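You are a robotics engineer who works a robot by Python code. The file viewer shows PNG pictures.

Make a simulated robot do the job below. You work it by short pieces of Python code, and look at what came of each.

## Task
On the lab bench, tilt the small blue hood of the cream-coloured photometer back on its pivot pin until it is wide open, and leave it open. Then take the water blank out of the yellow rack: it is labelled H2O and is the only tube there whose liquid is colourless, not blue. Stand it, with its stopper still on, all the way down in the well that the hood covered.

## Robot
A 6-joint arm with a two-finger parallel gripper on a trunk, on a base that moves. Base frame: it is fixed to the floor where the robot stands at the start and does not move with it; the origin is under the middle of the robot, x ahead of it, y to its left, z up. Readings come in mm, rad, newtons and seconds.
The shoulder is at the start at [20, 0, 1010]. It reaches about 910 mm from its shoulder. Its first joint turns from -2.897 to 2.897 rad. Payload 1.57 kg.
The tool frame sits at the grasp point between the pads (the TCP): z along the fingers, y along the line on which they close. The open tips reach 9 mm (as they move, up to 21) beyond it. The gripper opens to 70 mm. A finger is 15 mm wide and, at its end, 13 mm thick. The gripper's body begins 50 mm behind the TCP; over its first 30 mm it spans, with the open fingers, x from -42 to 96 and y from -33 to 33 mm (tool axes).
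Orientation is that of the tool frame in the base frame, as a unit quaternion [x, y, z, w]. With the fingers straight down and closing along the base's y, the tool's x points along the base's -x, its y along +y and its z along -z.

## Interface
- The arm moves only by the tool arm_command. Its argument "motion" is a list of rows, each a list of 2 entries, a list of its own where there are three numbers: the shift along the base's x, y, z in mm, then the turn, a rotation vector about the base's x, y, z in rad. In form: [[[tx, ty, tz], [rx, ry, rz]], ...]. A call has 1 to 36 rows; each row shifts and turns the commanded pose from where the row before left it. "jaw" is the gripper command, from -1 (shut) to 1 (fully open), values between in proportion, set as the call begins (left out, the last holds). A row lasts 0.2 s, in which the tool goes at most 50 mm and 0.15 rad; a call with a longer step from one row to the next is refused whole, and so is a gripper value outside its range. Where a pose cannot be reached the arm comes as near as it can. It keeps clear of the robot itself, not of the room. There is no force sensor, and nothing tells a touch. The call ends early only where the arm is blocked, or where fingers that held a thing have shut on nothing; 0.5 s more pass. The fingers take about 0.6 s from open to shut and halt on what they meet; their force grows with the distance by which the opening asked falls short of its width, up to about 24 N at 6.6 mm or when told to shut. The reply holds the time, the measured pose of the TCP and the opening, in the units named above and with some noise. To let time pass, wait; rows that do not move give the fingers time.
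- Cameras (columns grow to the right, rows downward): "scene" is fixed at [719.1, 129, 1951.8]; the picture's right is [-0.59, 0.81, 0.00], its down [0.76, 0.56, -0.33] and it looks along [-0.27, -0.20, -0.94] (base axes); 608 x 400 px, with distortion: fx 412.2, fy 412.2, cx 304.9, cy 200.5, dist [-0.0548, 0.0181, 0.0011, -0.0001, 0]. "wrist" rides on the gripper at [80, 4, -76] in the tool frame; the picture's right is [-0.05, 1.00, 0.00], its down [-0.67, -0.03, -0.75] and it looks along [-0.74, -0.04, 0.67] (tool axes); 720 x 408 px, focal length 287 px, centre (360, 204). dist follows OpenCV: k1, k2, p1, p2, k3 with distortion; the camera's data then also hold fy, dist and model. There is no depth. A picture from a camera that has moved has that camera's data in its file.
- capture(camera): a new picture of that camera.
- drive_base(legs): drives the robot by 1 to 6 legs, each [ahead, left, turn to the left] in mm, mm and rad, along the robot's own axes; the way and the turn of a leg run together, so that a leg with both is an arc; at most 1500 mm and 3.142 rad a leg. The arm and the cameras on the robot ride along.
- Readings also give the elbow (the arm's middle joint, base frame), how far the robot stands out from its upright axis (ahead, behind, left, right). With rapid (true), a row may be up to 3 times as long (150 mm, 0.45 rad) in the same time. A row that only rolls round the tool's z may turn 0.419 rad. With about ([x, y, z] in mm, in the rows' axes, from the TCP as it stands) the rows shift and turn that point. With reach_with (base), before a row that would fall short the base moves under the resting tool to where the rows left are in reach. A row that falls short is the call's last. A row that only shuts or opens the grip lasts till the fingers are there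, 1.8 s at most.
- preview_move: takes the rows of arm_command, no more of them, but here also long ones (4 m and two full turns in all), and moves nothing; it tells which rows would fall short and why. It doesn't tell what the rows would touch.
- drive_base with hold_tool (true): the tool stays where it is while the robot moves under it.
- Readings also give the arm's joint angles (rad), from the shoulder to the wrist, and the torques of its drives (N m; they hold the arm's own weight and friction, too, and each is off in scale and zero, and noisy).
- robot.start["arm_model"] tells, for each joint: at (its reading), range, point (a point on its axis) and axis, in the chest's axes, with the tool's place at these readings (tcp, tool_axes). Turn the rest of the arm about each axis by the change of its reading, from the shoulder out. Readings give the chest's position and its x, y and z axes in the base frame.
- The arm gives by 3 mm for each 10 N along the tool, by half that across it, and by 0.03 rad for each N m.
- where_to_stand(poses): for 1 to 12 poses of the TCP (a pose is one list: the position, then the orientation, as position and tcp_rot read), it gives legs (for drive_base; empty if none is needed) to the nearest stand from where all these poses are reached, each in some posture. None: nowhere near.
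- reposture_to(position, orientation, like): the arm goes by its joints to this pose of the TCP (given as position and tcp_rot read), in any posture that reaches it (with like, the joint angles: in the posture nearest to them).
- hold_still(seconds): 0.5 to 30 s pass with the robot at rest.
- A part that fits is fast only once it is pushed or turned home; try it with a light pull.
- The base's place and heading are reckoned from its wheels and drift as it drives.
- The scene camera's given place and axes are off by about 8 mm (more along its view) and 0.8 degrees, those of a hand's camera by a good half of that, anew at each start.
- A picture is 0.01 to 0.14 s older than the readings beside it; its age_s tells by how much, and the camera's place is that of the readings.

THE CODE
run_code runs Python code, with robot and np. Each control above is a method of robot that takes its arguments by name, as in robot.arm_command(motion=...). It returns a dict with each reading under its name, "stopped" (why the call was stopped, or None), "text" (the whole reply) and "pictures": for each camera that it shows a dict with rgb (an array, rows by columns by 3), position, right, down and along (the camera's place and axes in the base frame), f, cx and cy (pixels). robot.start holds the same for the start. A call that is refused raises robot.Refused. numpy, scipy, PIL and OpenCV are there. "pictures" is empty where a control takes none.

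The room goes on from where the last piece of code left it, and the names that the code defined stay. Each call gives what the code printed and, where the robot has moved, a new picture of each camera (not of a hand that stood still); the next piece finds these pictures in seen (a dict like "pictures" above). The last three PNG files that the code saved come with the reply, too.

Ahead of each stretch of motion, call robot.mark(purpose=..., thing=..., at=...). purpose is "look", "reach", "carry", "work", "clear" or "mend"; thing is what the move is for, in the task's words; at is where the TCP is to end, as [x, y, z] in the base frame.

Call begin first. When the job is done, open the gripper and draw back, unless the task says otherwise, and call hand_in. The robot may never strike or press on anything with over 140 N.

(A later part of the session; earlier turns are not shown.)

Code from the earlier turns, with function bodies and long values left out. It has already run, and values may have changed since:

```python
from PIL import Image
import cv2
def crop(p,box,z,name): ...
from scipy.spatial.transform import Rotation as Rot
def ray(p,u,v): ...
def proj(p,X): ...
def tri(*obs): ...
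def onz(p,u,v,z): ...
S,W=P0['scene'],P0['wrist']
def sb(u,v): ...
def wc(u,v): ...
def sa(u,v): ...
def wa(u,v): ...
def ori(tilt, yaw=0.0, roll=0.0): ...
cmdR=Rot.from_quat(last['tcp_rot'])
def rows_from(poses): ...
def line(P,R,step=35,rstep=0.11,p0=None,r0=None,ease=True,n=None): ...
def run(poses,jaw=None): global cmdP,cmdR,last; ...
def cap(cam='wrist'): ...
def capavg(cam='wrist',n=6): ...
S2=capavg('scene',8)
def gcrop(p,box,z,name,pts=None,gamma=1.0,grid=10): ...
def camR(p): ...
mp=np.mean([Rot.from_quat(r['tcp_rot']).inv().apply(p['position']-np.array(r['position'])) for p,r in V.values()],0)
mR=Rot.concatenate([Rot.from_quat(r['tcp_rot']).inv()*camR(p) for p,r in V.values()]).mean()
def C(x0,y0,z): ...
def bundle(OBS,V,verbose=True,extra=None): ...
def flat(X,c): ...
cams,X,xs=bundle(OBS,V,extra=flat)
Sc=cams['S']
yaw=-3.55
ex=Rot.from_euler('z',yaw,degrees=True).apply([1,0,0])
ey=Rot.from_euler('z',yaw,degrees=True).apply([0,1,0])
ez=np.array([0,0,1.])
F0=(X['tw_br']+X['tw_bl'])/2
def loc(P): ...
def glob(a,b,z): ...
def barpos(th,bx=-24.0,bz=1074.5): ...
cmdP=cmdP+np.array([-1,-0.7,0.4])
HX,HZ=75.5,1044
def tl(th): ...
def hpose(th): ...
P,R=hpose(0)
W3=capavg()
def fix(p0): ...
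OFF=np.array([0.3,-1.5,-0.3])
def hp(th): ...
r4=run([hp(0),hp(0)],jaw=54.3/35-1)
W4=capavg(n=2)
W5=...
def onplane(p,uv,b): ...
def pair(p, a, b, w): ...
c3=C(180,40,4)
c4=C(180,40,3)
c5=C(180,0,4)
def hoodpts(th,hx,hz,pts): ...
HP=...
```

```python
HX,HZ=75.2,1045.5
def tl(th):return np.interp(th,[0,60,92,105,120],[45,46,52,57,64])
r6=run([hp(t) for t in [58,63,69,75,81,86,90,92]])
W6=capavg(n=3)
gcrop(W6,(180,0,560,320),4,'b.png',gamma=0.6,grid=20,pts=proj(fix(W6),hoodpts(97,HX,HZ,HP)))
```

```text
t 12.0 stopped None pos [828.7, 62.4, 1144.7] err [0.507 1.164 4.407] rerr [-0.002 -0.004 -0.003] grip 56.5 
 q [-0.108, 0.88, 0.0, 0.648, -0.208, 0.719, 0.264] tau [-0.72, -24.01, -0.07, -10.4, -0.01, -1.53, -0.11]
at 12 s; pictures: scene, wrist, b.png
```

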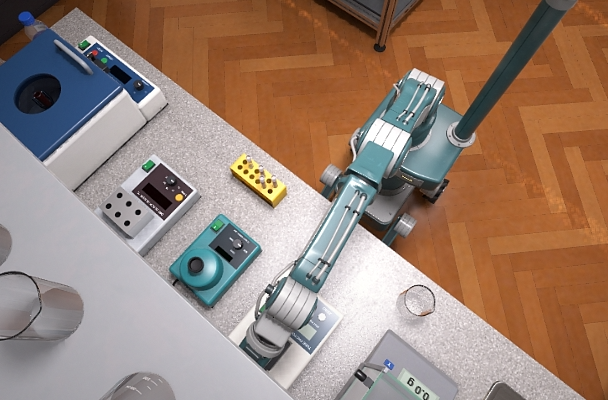

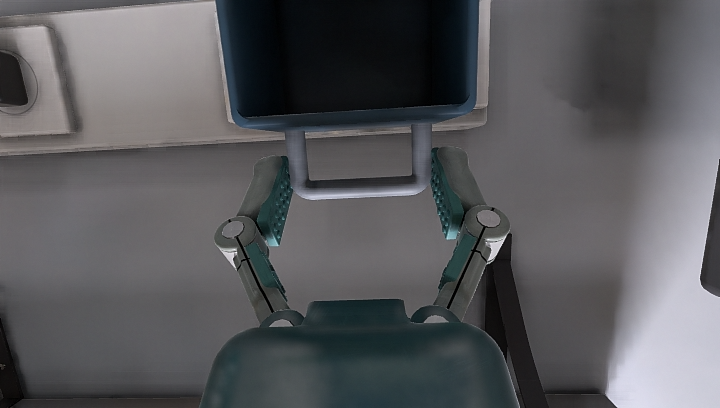

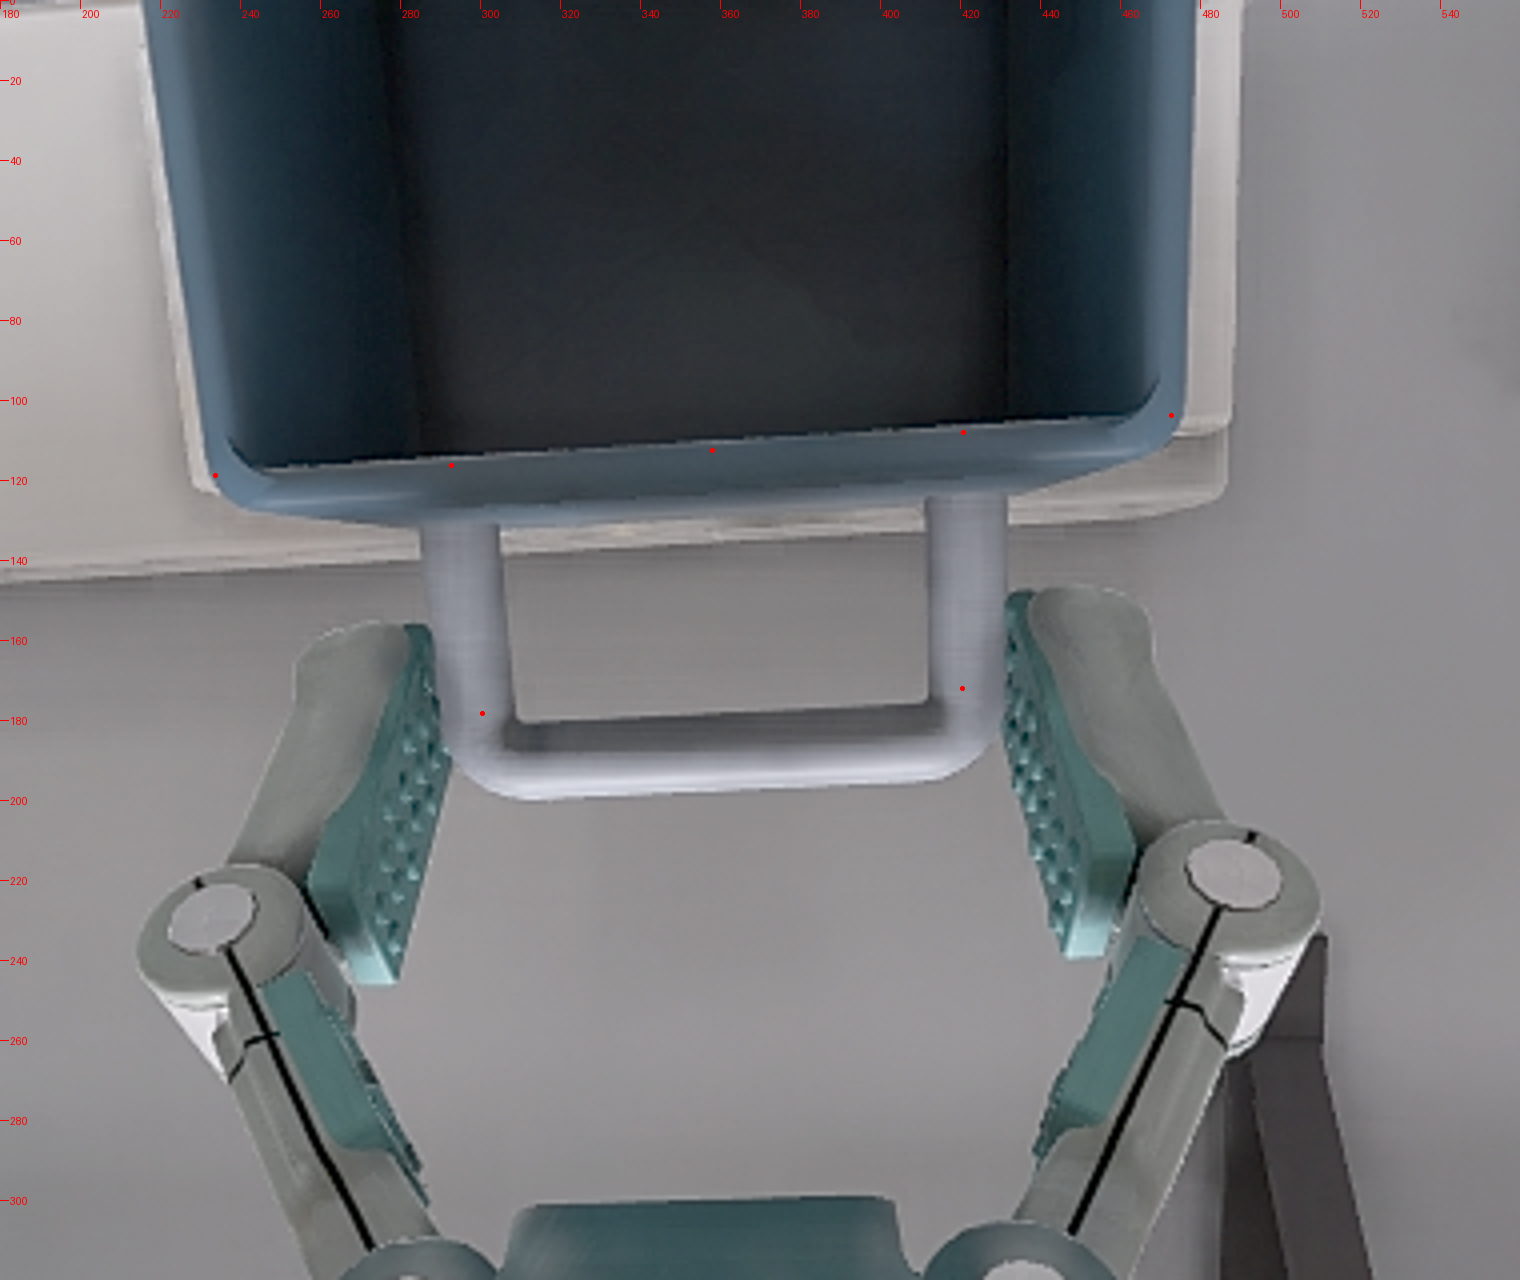

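```python
a=pair(fix(W6),c5(208,470),c5(1184,410),68);print('rim',a)
b=pair(fix(W6),c5(478,762),c5(968,738),50);print('bar',b)
c=pair(fix(W6),c5(420,530),c5(1007,496),58);print('root',c)
d=pair(fix(W6),c5(146,70),c5(1197,2),68);print('rim low',d)
print('angle',np.degrees(np.arctan2(b[2]-HZ,HX-b[0]))-np.degrees(np.arctan2(1075-HZ,HX+24)),np.hypot(b[2]-HZ,HX-b[0]),np.degrees(np.arctan2(a[2]-d[2],d[0]-a[0])))
Rt=Rot.from_quat(r6['tcp_rot'])
print(Rt.inv().apply(glob(*b)-r6['position']),Rt.inv().apply(glob(*c)-r6['position']))
o,dd=ray(fix(W6),560,395);print('shelf back edge',o+dd*(1010-o[0])/dd[0])
```

```text
rim [  80.101    0.292 1119.319]
bar [ 113.185   -0.079 1145.076]
root [ 113.641    0.156 1121.624]
rim low [  78.81     0.319 1094.469]
angle 94.3187833815393 106.57475654750931 92.97551318912811
[-5.235  0.232  6.137] [13.019  0.502 20.868]
shelf back edge [1010.     248.35  1401.943]
at 12 s; pictures: none, as the robot has not moved
```

```python
piv=np.array([-4.5,0,7.])
pv=loc(np.array(r6['position'])+Rt.apply(piv));print(pv)
rad=np.hypot(pv[2]-HZ,HX-pv[0])-0.7;ang0=np.degrees(np.arctan2(pv[2]-HZ,HX-pv[0]));yb=loc(cmdP)[1]
def hp2(th):
    a=np.radians(ang0+th-94);R=ori(np.interp(th,[94,105,115,125],[52,54,58,64]),yaw)
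    return (glob(HX-rad*np.cos(a),yb,HZ+rad*np.sin(a))-R.apply(piv),R)
r7=run([hp2(t) for t in [96,99,101.5,103]])
W7=capavg(n=3)
gcrop(W7,(180,0,560,320),4,'b.png',gamma=0.6,grid=20,pts=proj(fix(W7),hoodpts(103,HX,HZ,HP)))
```

```text
[ 113.415   -0.313 1143.967]
t 13.1 stopped None pos [843.1, 62.8, 1143.2] err [-0.063  2.493  6.502] rerr [-0.003 -0.006  0.   ] grip 56.5 
 q [-0.106, 0.948, 0.0, 0.538, -0.206, 0.728, 0.255] tau [0.5, -25.05, -0.23, -9.55, -0.2, -1.55, -0.13]
at 13 s; pictures: scene, wrist, b.png
```

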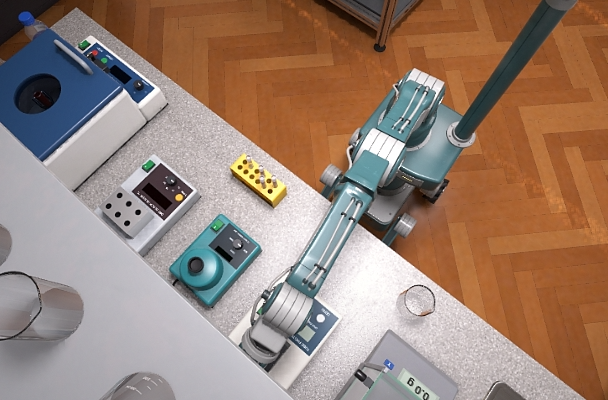

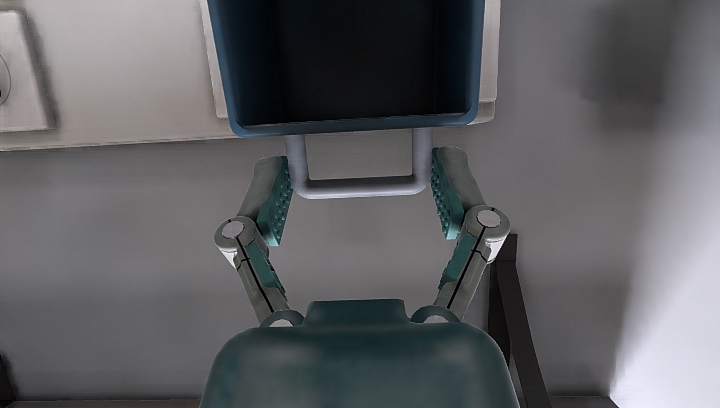

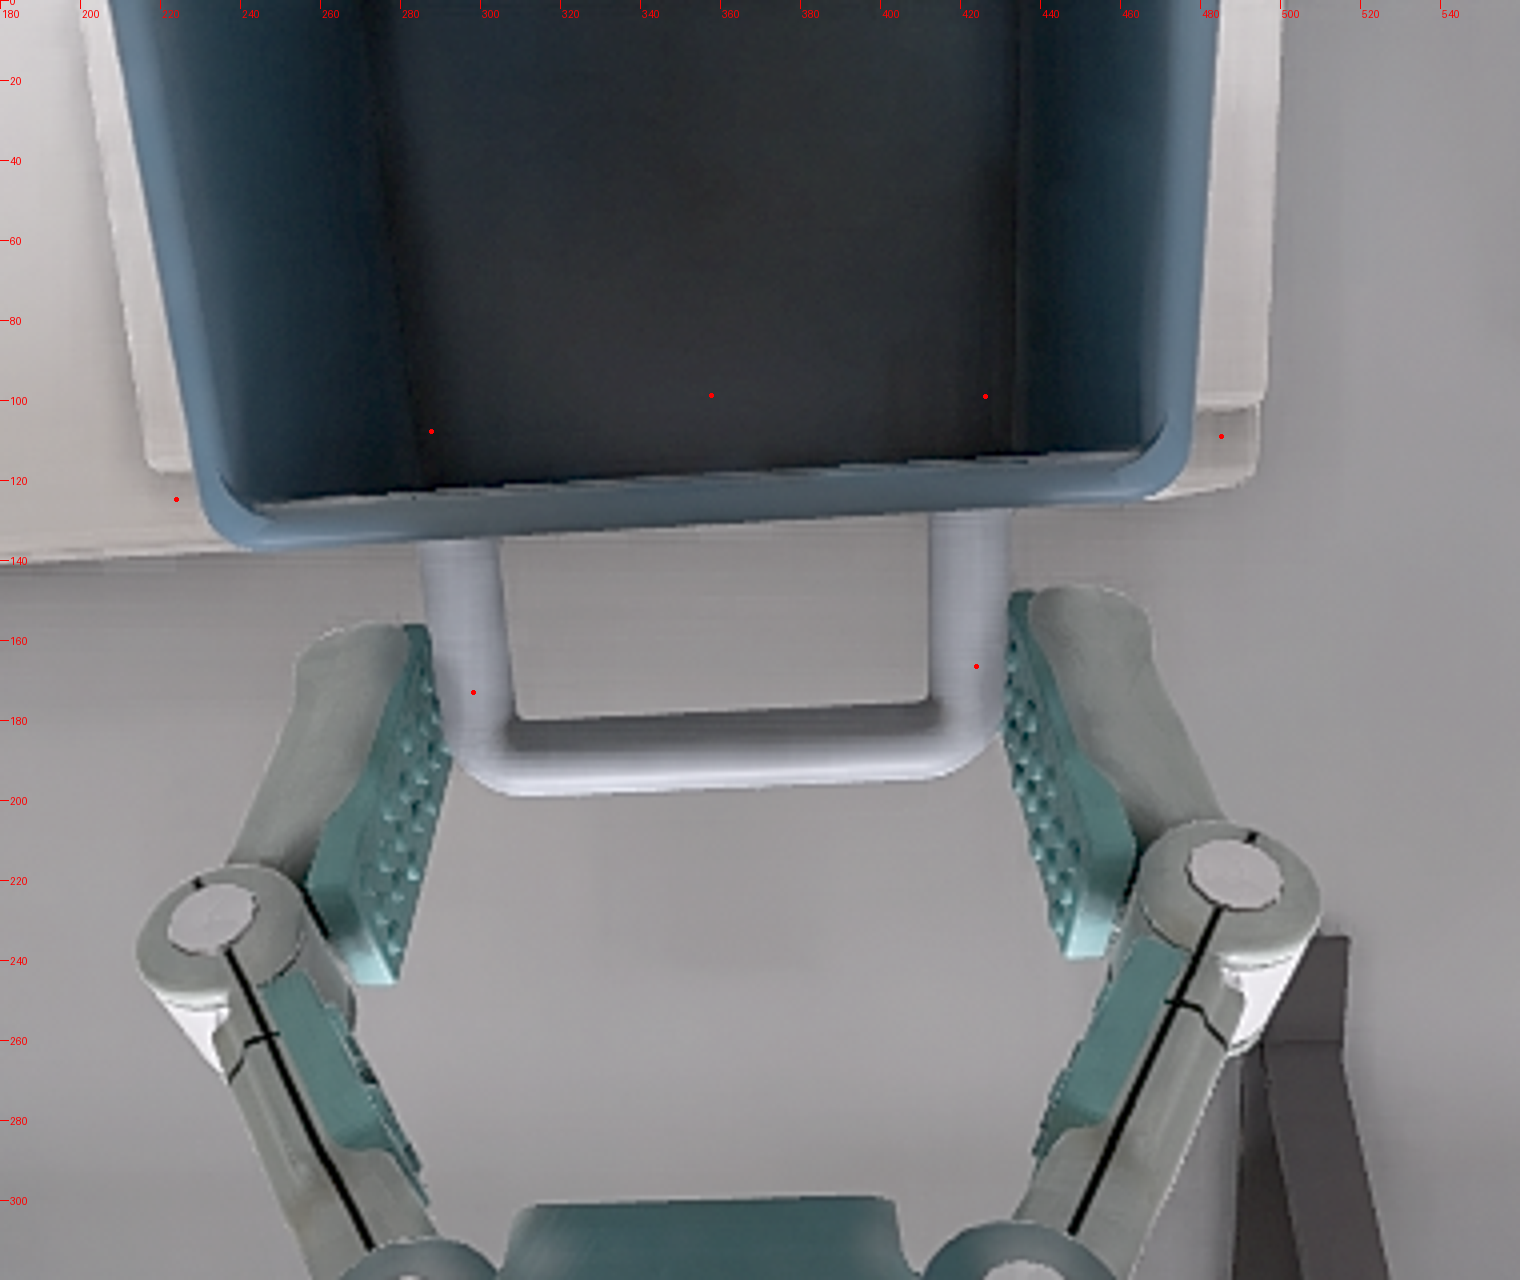

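```python
S7=capavg('scene',4)
a=Image.fromarray(S2['rgb']).crop((215,255,360,400)).resize((725,725),Image.BICUBIC)
b=Image.fromarray(S7['rgb']).crop((215,255,360,400)).resize((725,725),Image.BICUBIC)
im=Image.new('RGB',(1450,725));im.paste(a,(0,0));im.paste(b,(725,0));im.save('a.png')
a=pair(fix(W7),c5(203,510),c5(1192,450),68);print('rim',a)
b=pair(fix(W7),c5(478,760),c5(968,738),50);print('bar',b)
d=pair(fix(W7),c5(120,72),c5(1219,2),68);print('rim low',d,np.degrees(np.arctan2(a[2]-d[2],d[0]-a[0])))
```

```text
rim [  93.699   -0.331 1118.783]
bar [ 127.646   -0.637 1142.708]
rim low [  91.251   -0.327 1092.633] 95.34812253289846
at 13 s; pictures: a.png
```

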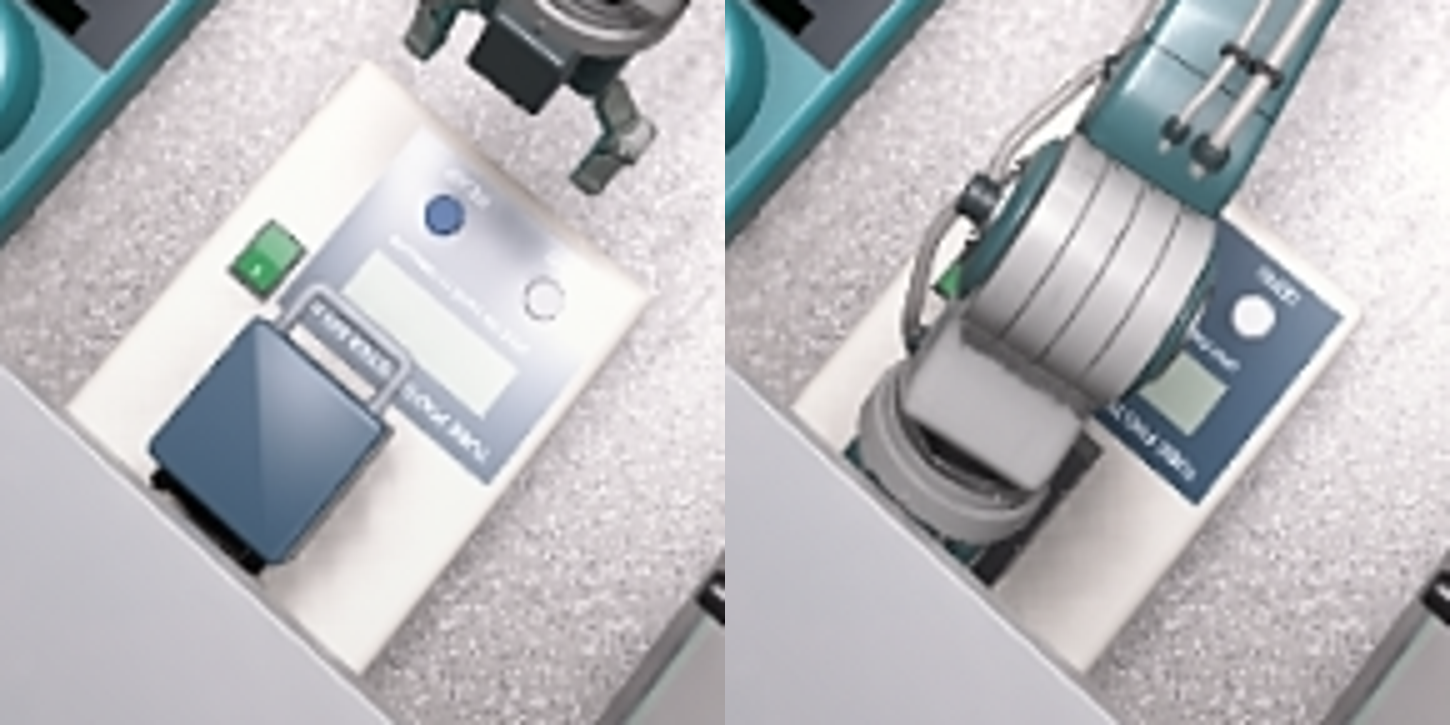

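```python
a=Image.fromarray(S2['rgb']).crop((280,295,355,385)).resize((750,900),Image.BICUBIC)
b=Image.fromarray(S7['rgb']).crop((280,295,355,385)).resize((750,900),Image.BICUBIC)
im=Image.new('RGB',(1500,900));im.paste(a,(0,0));im.paste(b,(750,0));im.save('a.png')
```

```text
at 13 s; pictures: a.png
```

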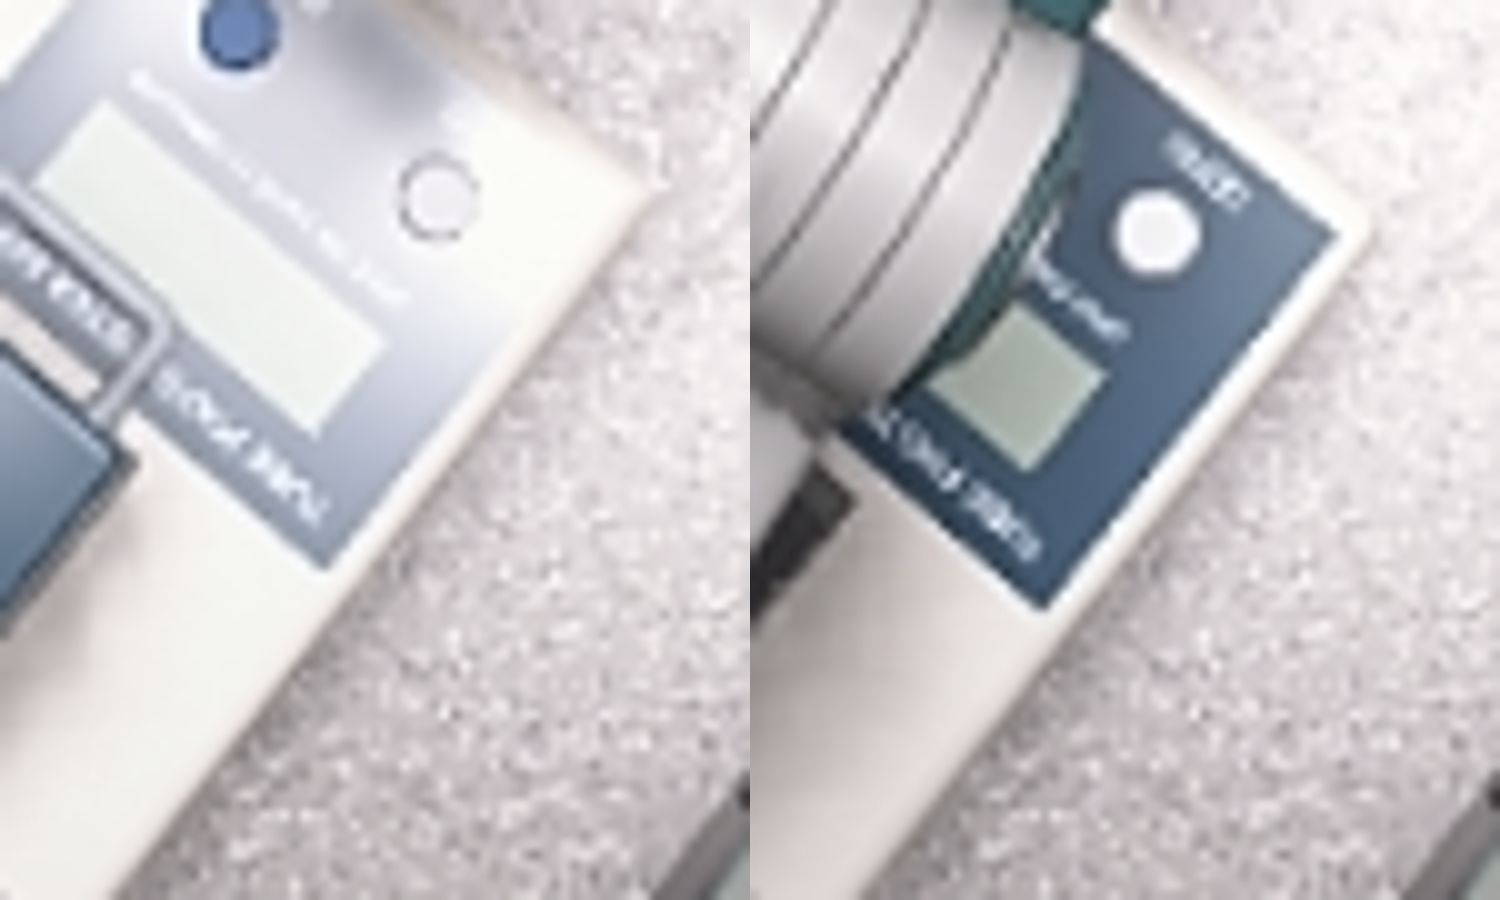

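```python
def glare(Sx,shift):
    pts=[X['pan2']-ey*9-ex*d+ex*shift for d in (5,20,35,50,65)]
    uv=proj(Sc,pts)
    return [int(cv2.getRectSubPix(Sx['rgb'][...,0].astype(np.float32),(2,2),(float(u-.5),float(v-.5))).mean()) for u,v in uv]
print(glare(S2,0),glare(S,0),glare(S7,11))
tgt=cmdP-13*ex+5*ez
robot.mark(purpose='mend',thing='photometer tipped back by the hood at its stop',at=tgt.tolist())
r8=run(line(tgt,cmdR,n=4))
S8=capavg('scene',4);W8=capavg(n=3)
print(glare(S8,8))
a=Image.fromarray(S2['rgb']).crop((280,295,355,385)).resize((750,900),Image.BICUBIC)
b=Image.fromarray(S8['rgb']).crop((280,295,355,385)).resize((750,900),Image.BICUBIC)
im=Image.new('RGB',(1500,900));im.paste(a,(0,0));im.paste(b,(750,0));im.save('a.png')
gcrop(W8,(180,0,560,320),4,'b.png',gamma=0.6,grid=20)
```

```text
[162, 172, 193, 217, 240] [156, 166, 187, 212, 237] [77, 72, 79, 87, 97]
t 14.2 stopped None pos [829.8, 62.3, 1144.9] err [-0.388  1.188  3.202] rerr [-0.002 -0.003  0.   ] grip 56.5 
 q [-0.108, 0.866, 0.0, 0.684, -0.227, 0.67, 0.279] tau [-0.43, -27.42, -0.17, -12.84, -0.19, -2.03, -0.14]
[97, 106, 124, 144, 164]
at 14 s; pictures: scene, wrist, a.png, b.png
```

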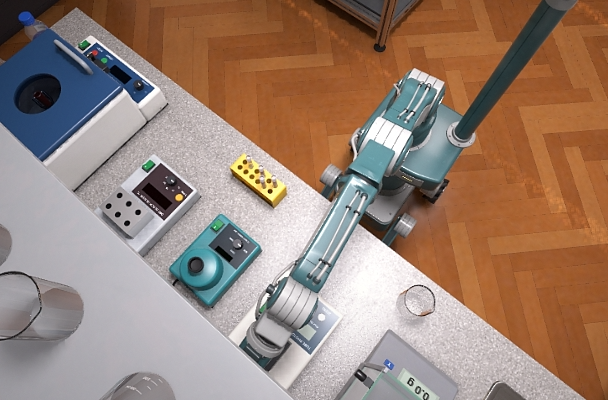

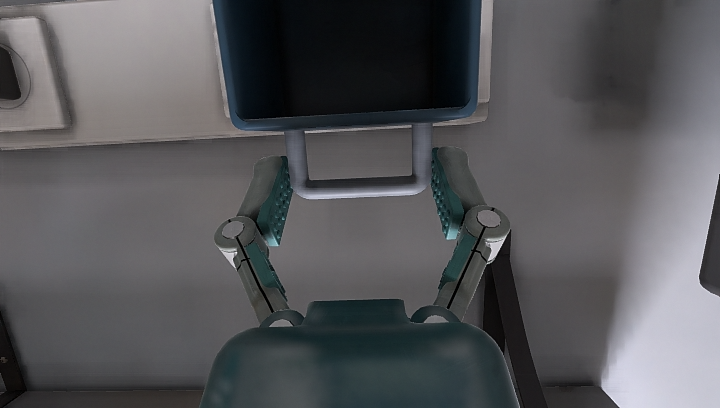

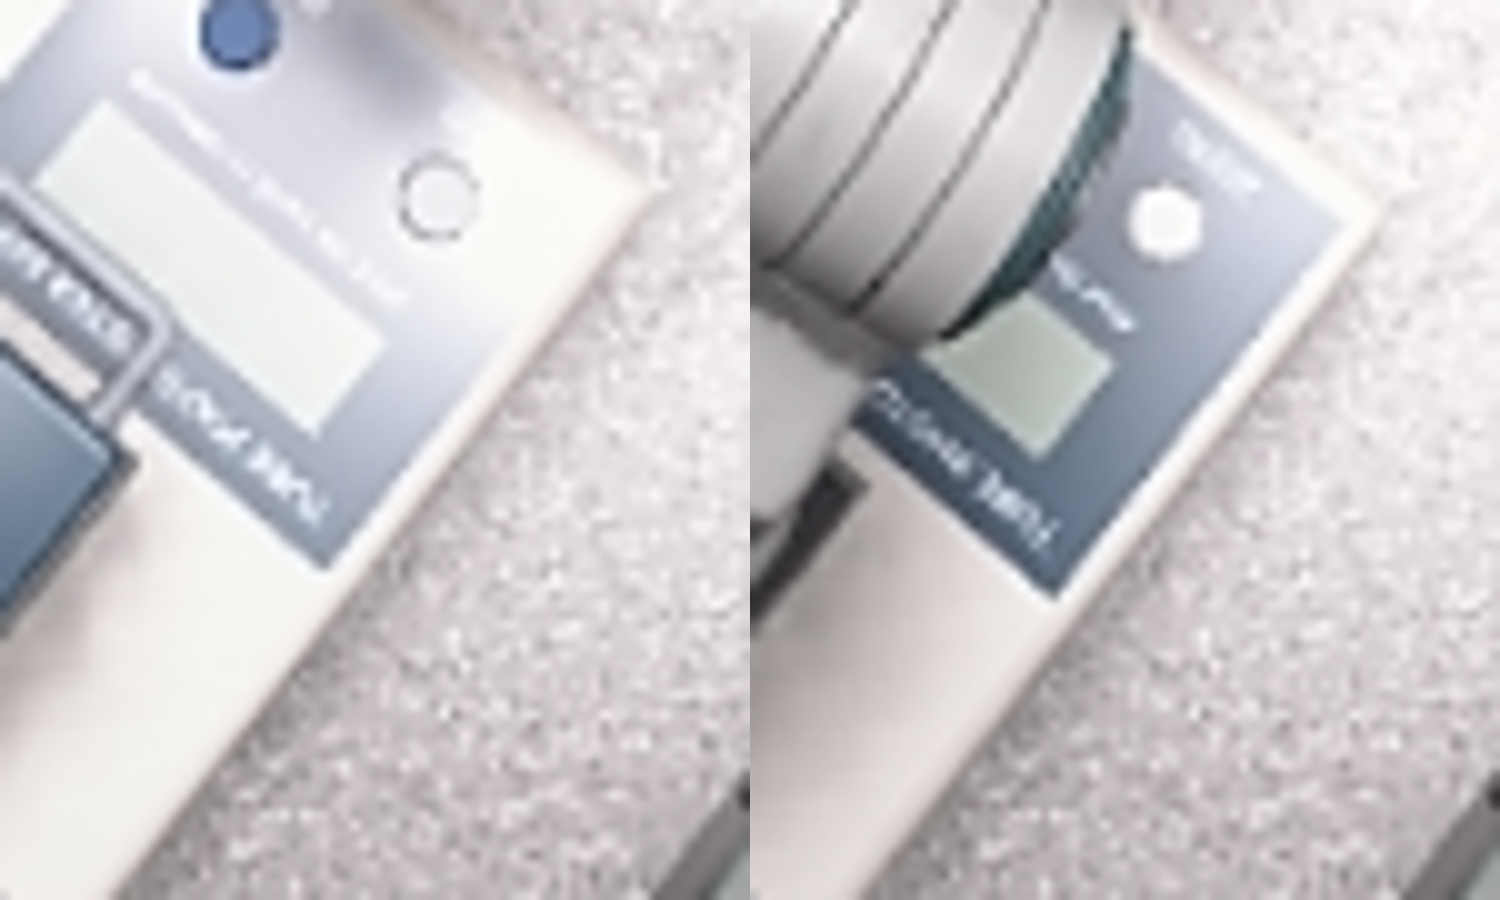

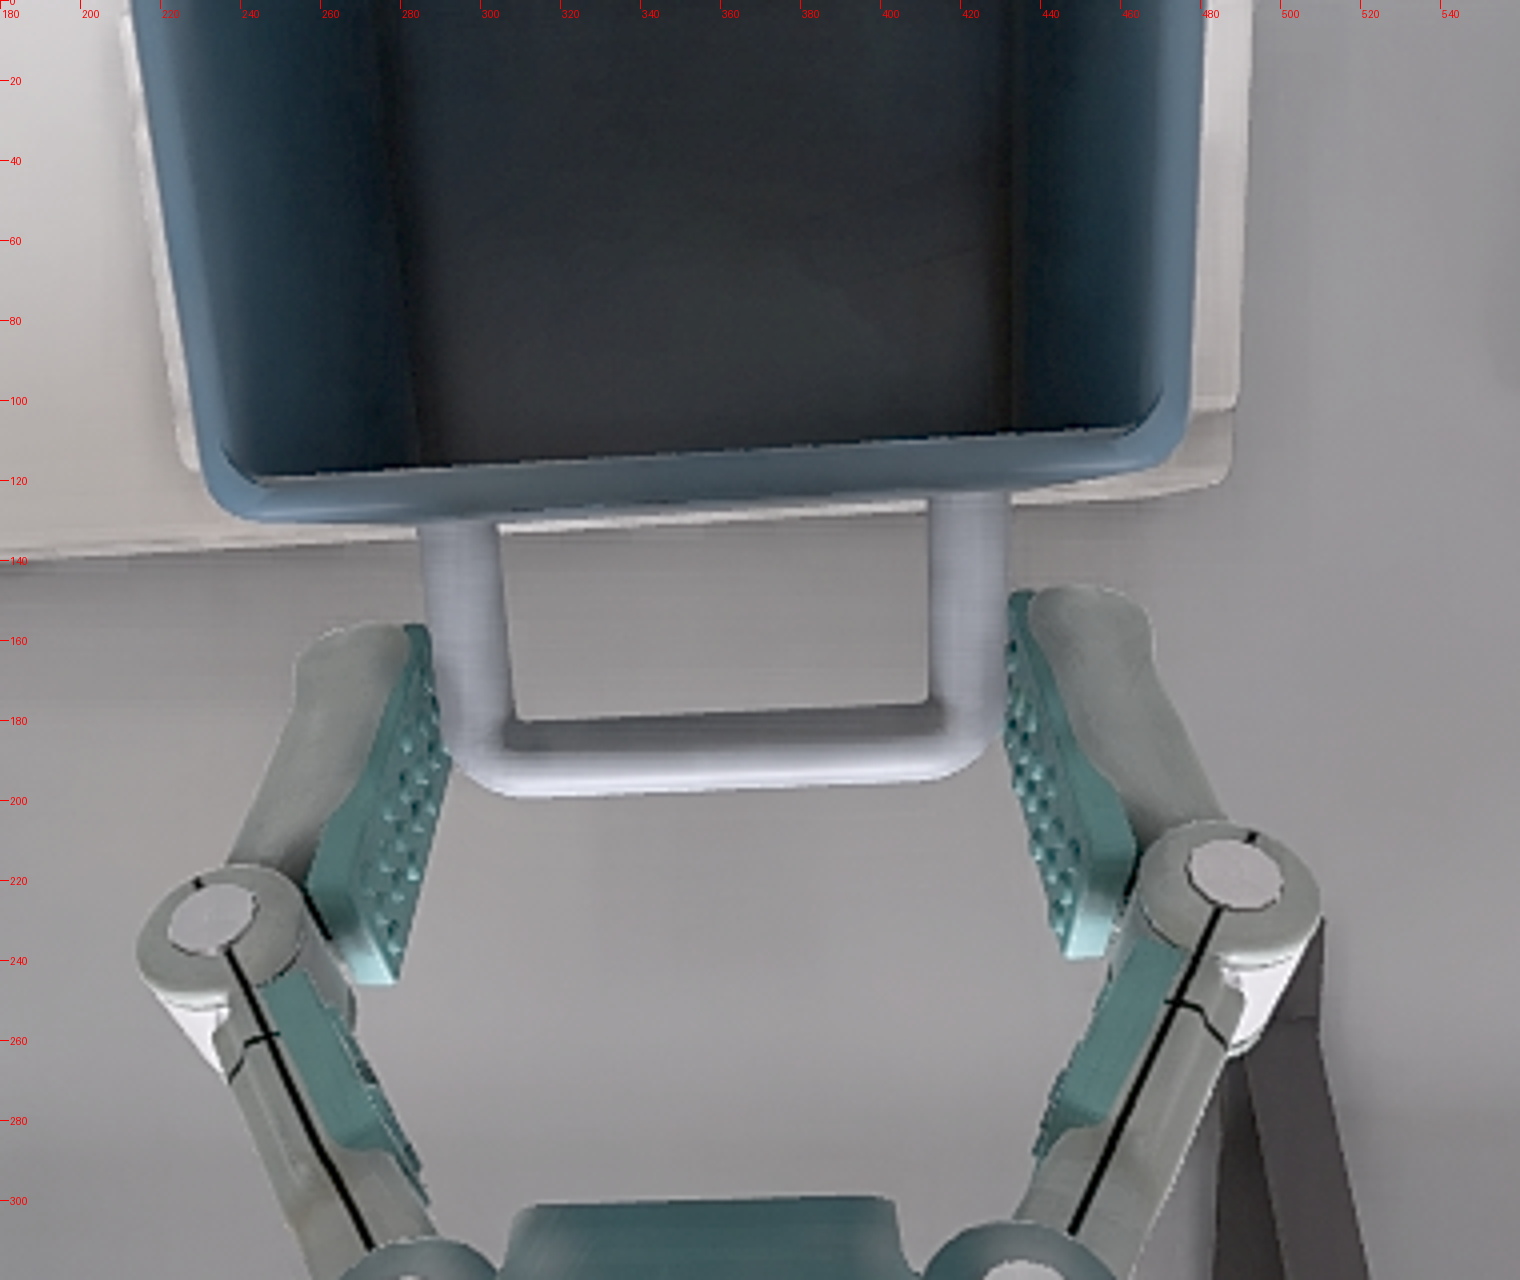

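```python
tgt=cmdP-10*ex+3*ez
robot.mark(purpose='mend',thing='photometer tipped back by the hood at its stop',at=tgt.tolist())
r9=run(line(tgt,cmdR,n=3))
S9=capavg('scene',4);W9=capavg(n=3)
print(glare(S9,5))
a=Image.fromarray(S2['rgb']).crop((280,295,355,385)).resize((750,900),Image.BICUBIC)
b=Image.fromarray(S9['rgb']).crop((280,295,355,385)).resize((750,900),Image.BICUBIC)
im=Image.new('RGB',(1500,900));im.paste(a,(0,0));im.paste(b,(750,0));im.save('a.png')
gcrop(W9,(180,0,560,320),4,'b.png',gamma=0.6,grid=20)
```

```text
t 15.0 stopped None pos [821.9, 63.0, 1146.4] err [1.693 1.269 1.702] rerr [-0.002 -0.    -0.002] grip 56.5 
 q [-0.112, 0.822, 0.0, 0.761, -0.239, 0.641, 0.297] tau [0.9, -29.29, -0.23, -12.6, -0.4, -1.81, -0.09]
[148, 153, 179, 208, 233]
at 15 s; pictures: scene, wrist, a.png, b.png
```

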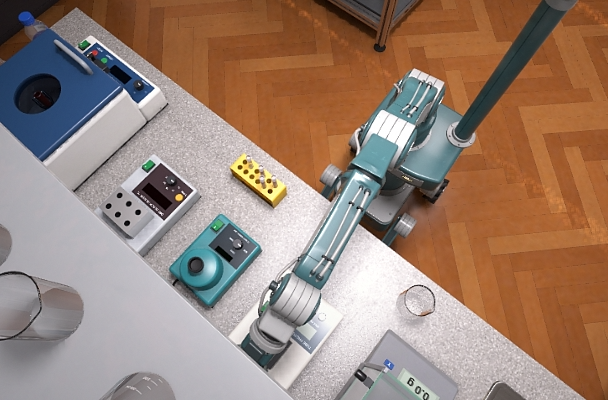

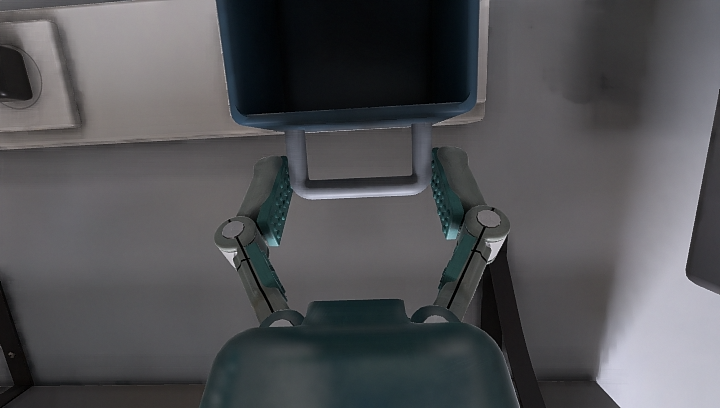

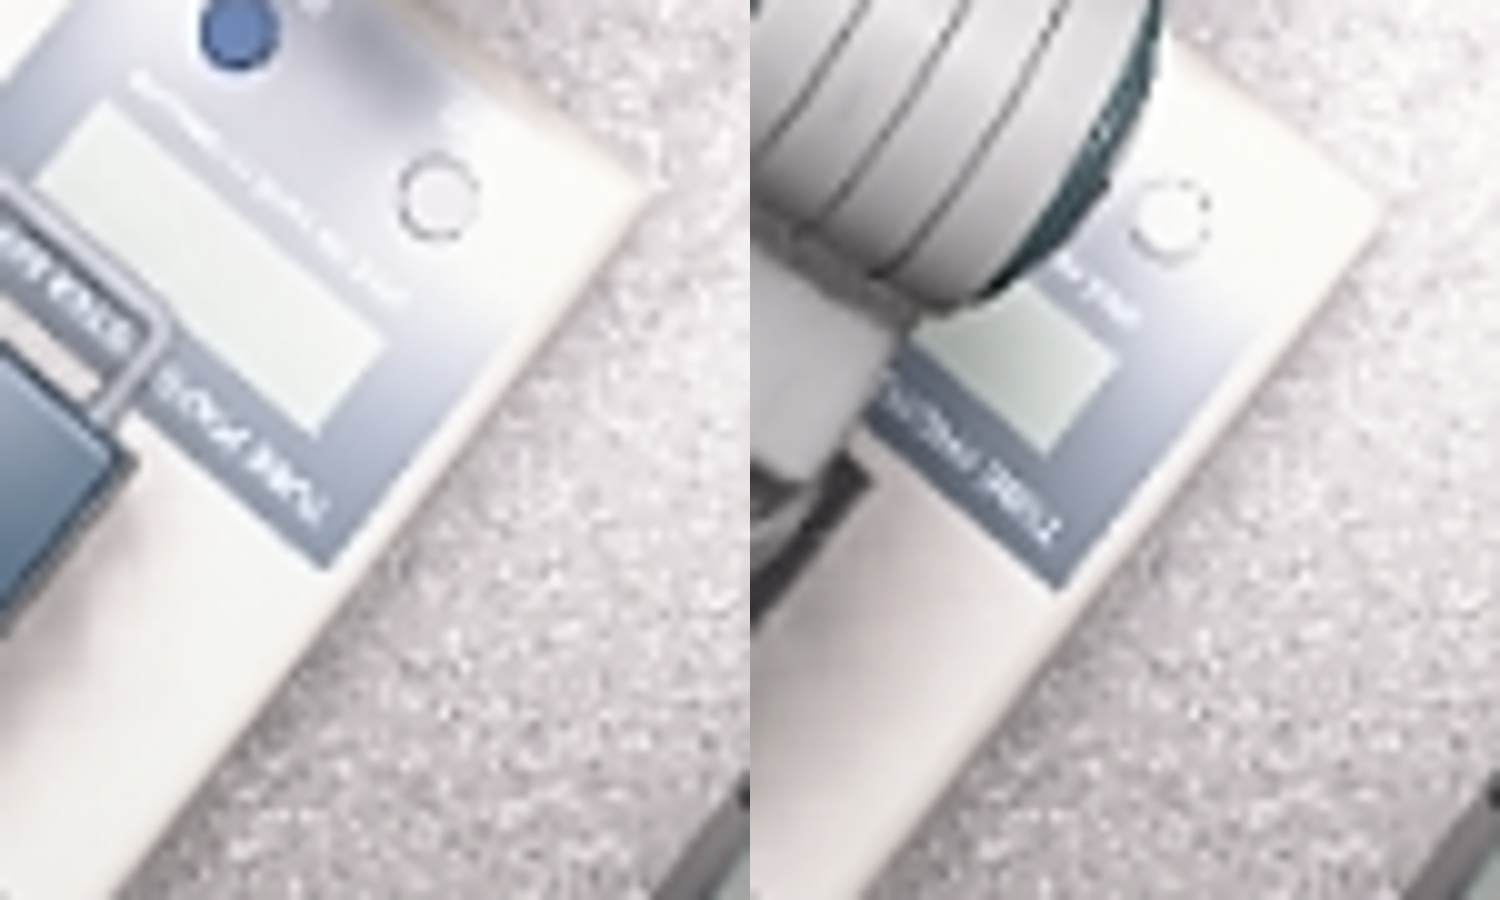

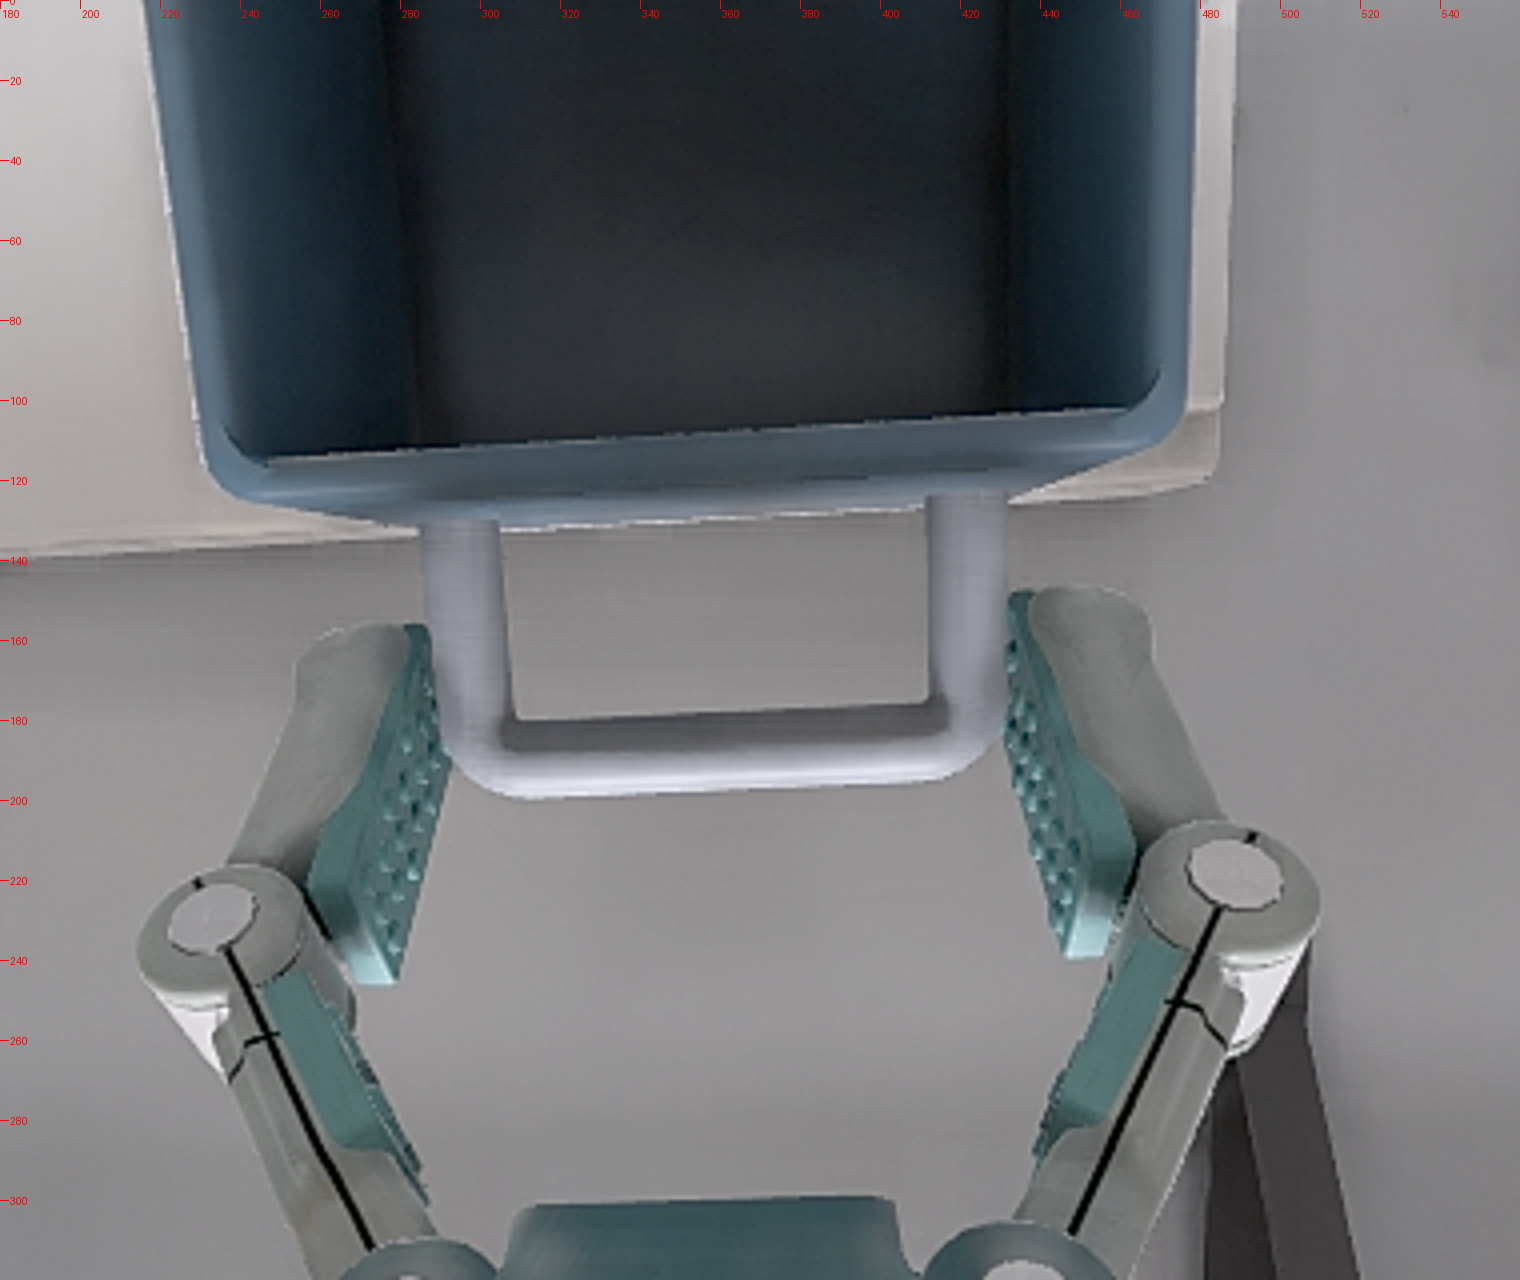

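```python
from scipy.interpolate import CubicSpline
from scipy.spatial.transform import Slerp
def spline(wps,n=None,step=32,ease=0.6):
    Ps=np.array([cmdP]+[w[0] for w in wps],float);Rs=Rot.concatenate([cmdR]+[w[1] for w in wps])
    s=np.r_[0,np.cumsum(np.linalg.norm(np.diff(Ps,axis=0),axis=1))]
    from scipy.interpolate import PchipInterpolator
    f=PchipInterpolator(s,Ps);g=Slerp(s,Rs)
    if n is None:n=int(np.ceil(s[-1]/step))
    t=np.arange(1,n+1)/n;t=np.clip((1-ease)*t+ease*(3*t**2-2*t**3),0,1)*s[-1]
    return [(f(a),g(a)) for a in t]
robot.mark(purpose='clear',thing='blue hood of the photometer',at=[725,50,1150])
r10=run([(cmdP.copy(),cmdR)],jaw=1)
W10=capavg(n=2)
r11=run(spline([(cmdP-35*ex+10*ez,ori(45,yaw)),([725,50,1150],ori(25,yaw))],n=6))
W11=capavg();S11=capavg('scene',8)
gcrop(W10,(180,0,560,320),2,'c.png',gamma=0.6,grid=20)
gcrop(W11,(290,0,490,220),5,'a.png',gamma=0.5)
gcrop(S11,(225,285,335,395),9,'b.png',gamma=0.6)
```

```text
t 16.0 stopped None pos [822.1, 63.3, 1145.5] err [1.893 1.569 0.802] rerr [-0.005 -0.002 -0.003] grip 70.1 
 q [-0.112, 0.82, 0.0, 0.768, -0.243, 0.635, 0.298] tau [-0.54, -26.2, -0.07, -11.07, -0.06, -1.15, -0.13]
t 17.8 stopped None pos [724.7, 51.5, 1151.4] err [-0.3  1.5  1.4] rerr [ 0.002 -0.001 -0.001] grip 70.1 
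 q [-0.089, 0.74, 0.0, 0.728, -0.066, 1.241, 0.161] tau [-0.41, -24.1, -0.01, -10.15, 0.11, -0.63, -0.12]
at 18 s; pictures: scene, wrist, c.png, a.png, b.png
```

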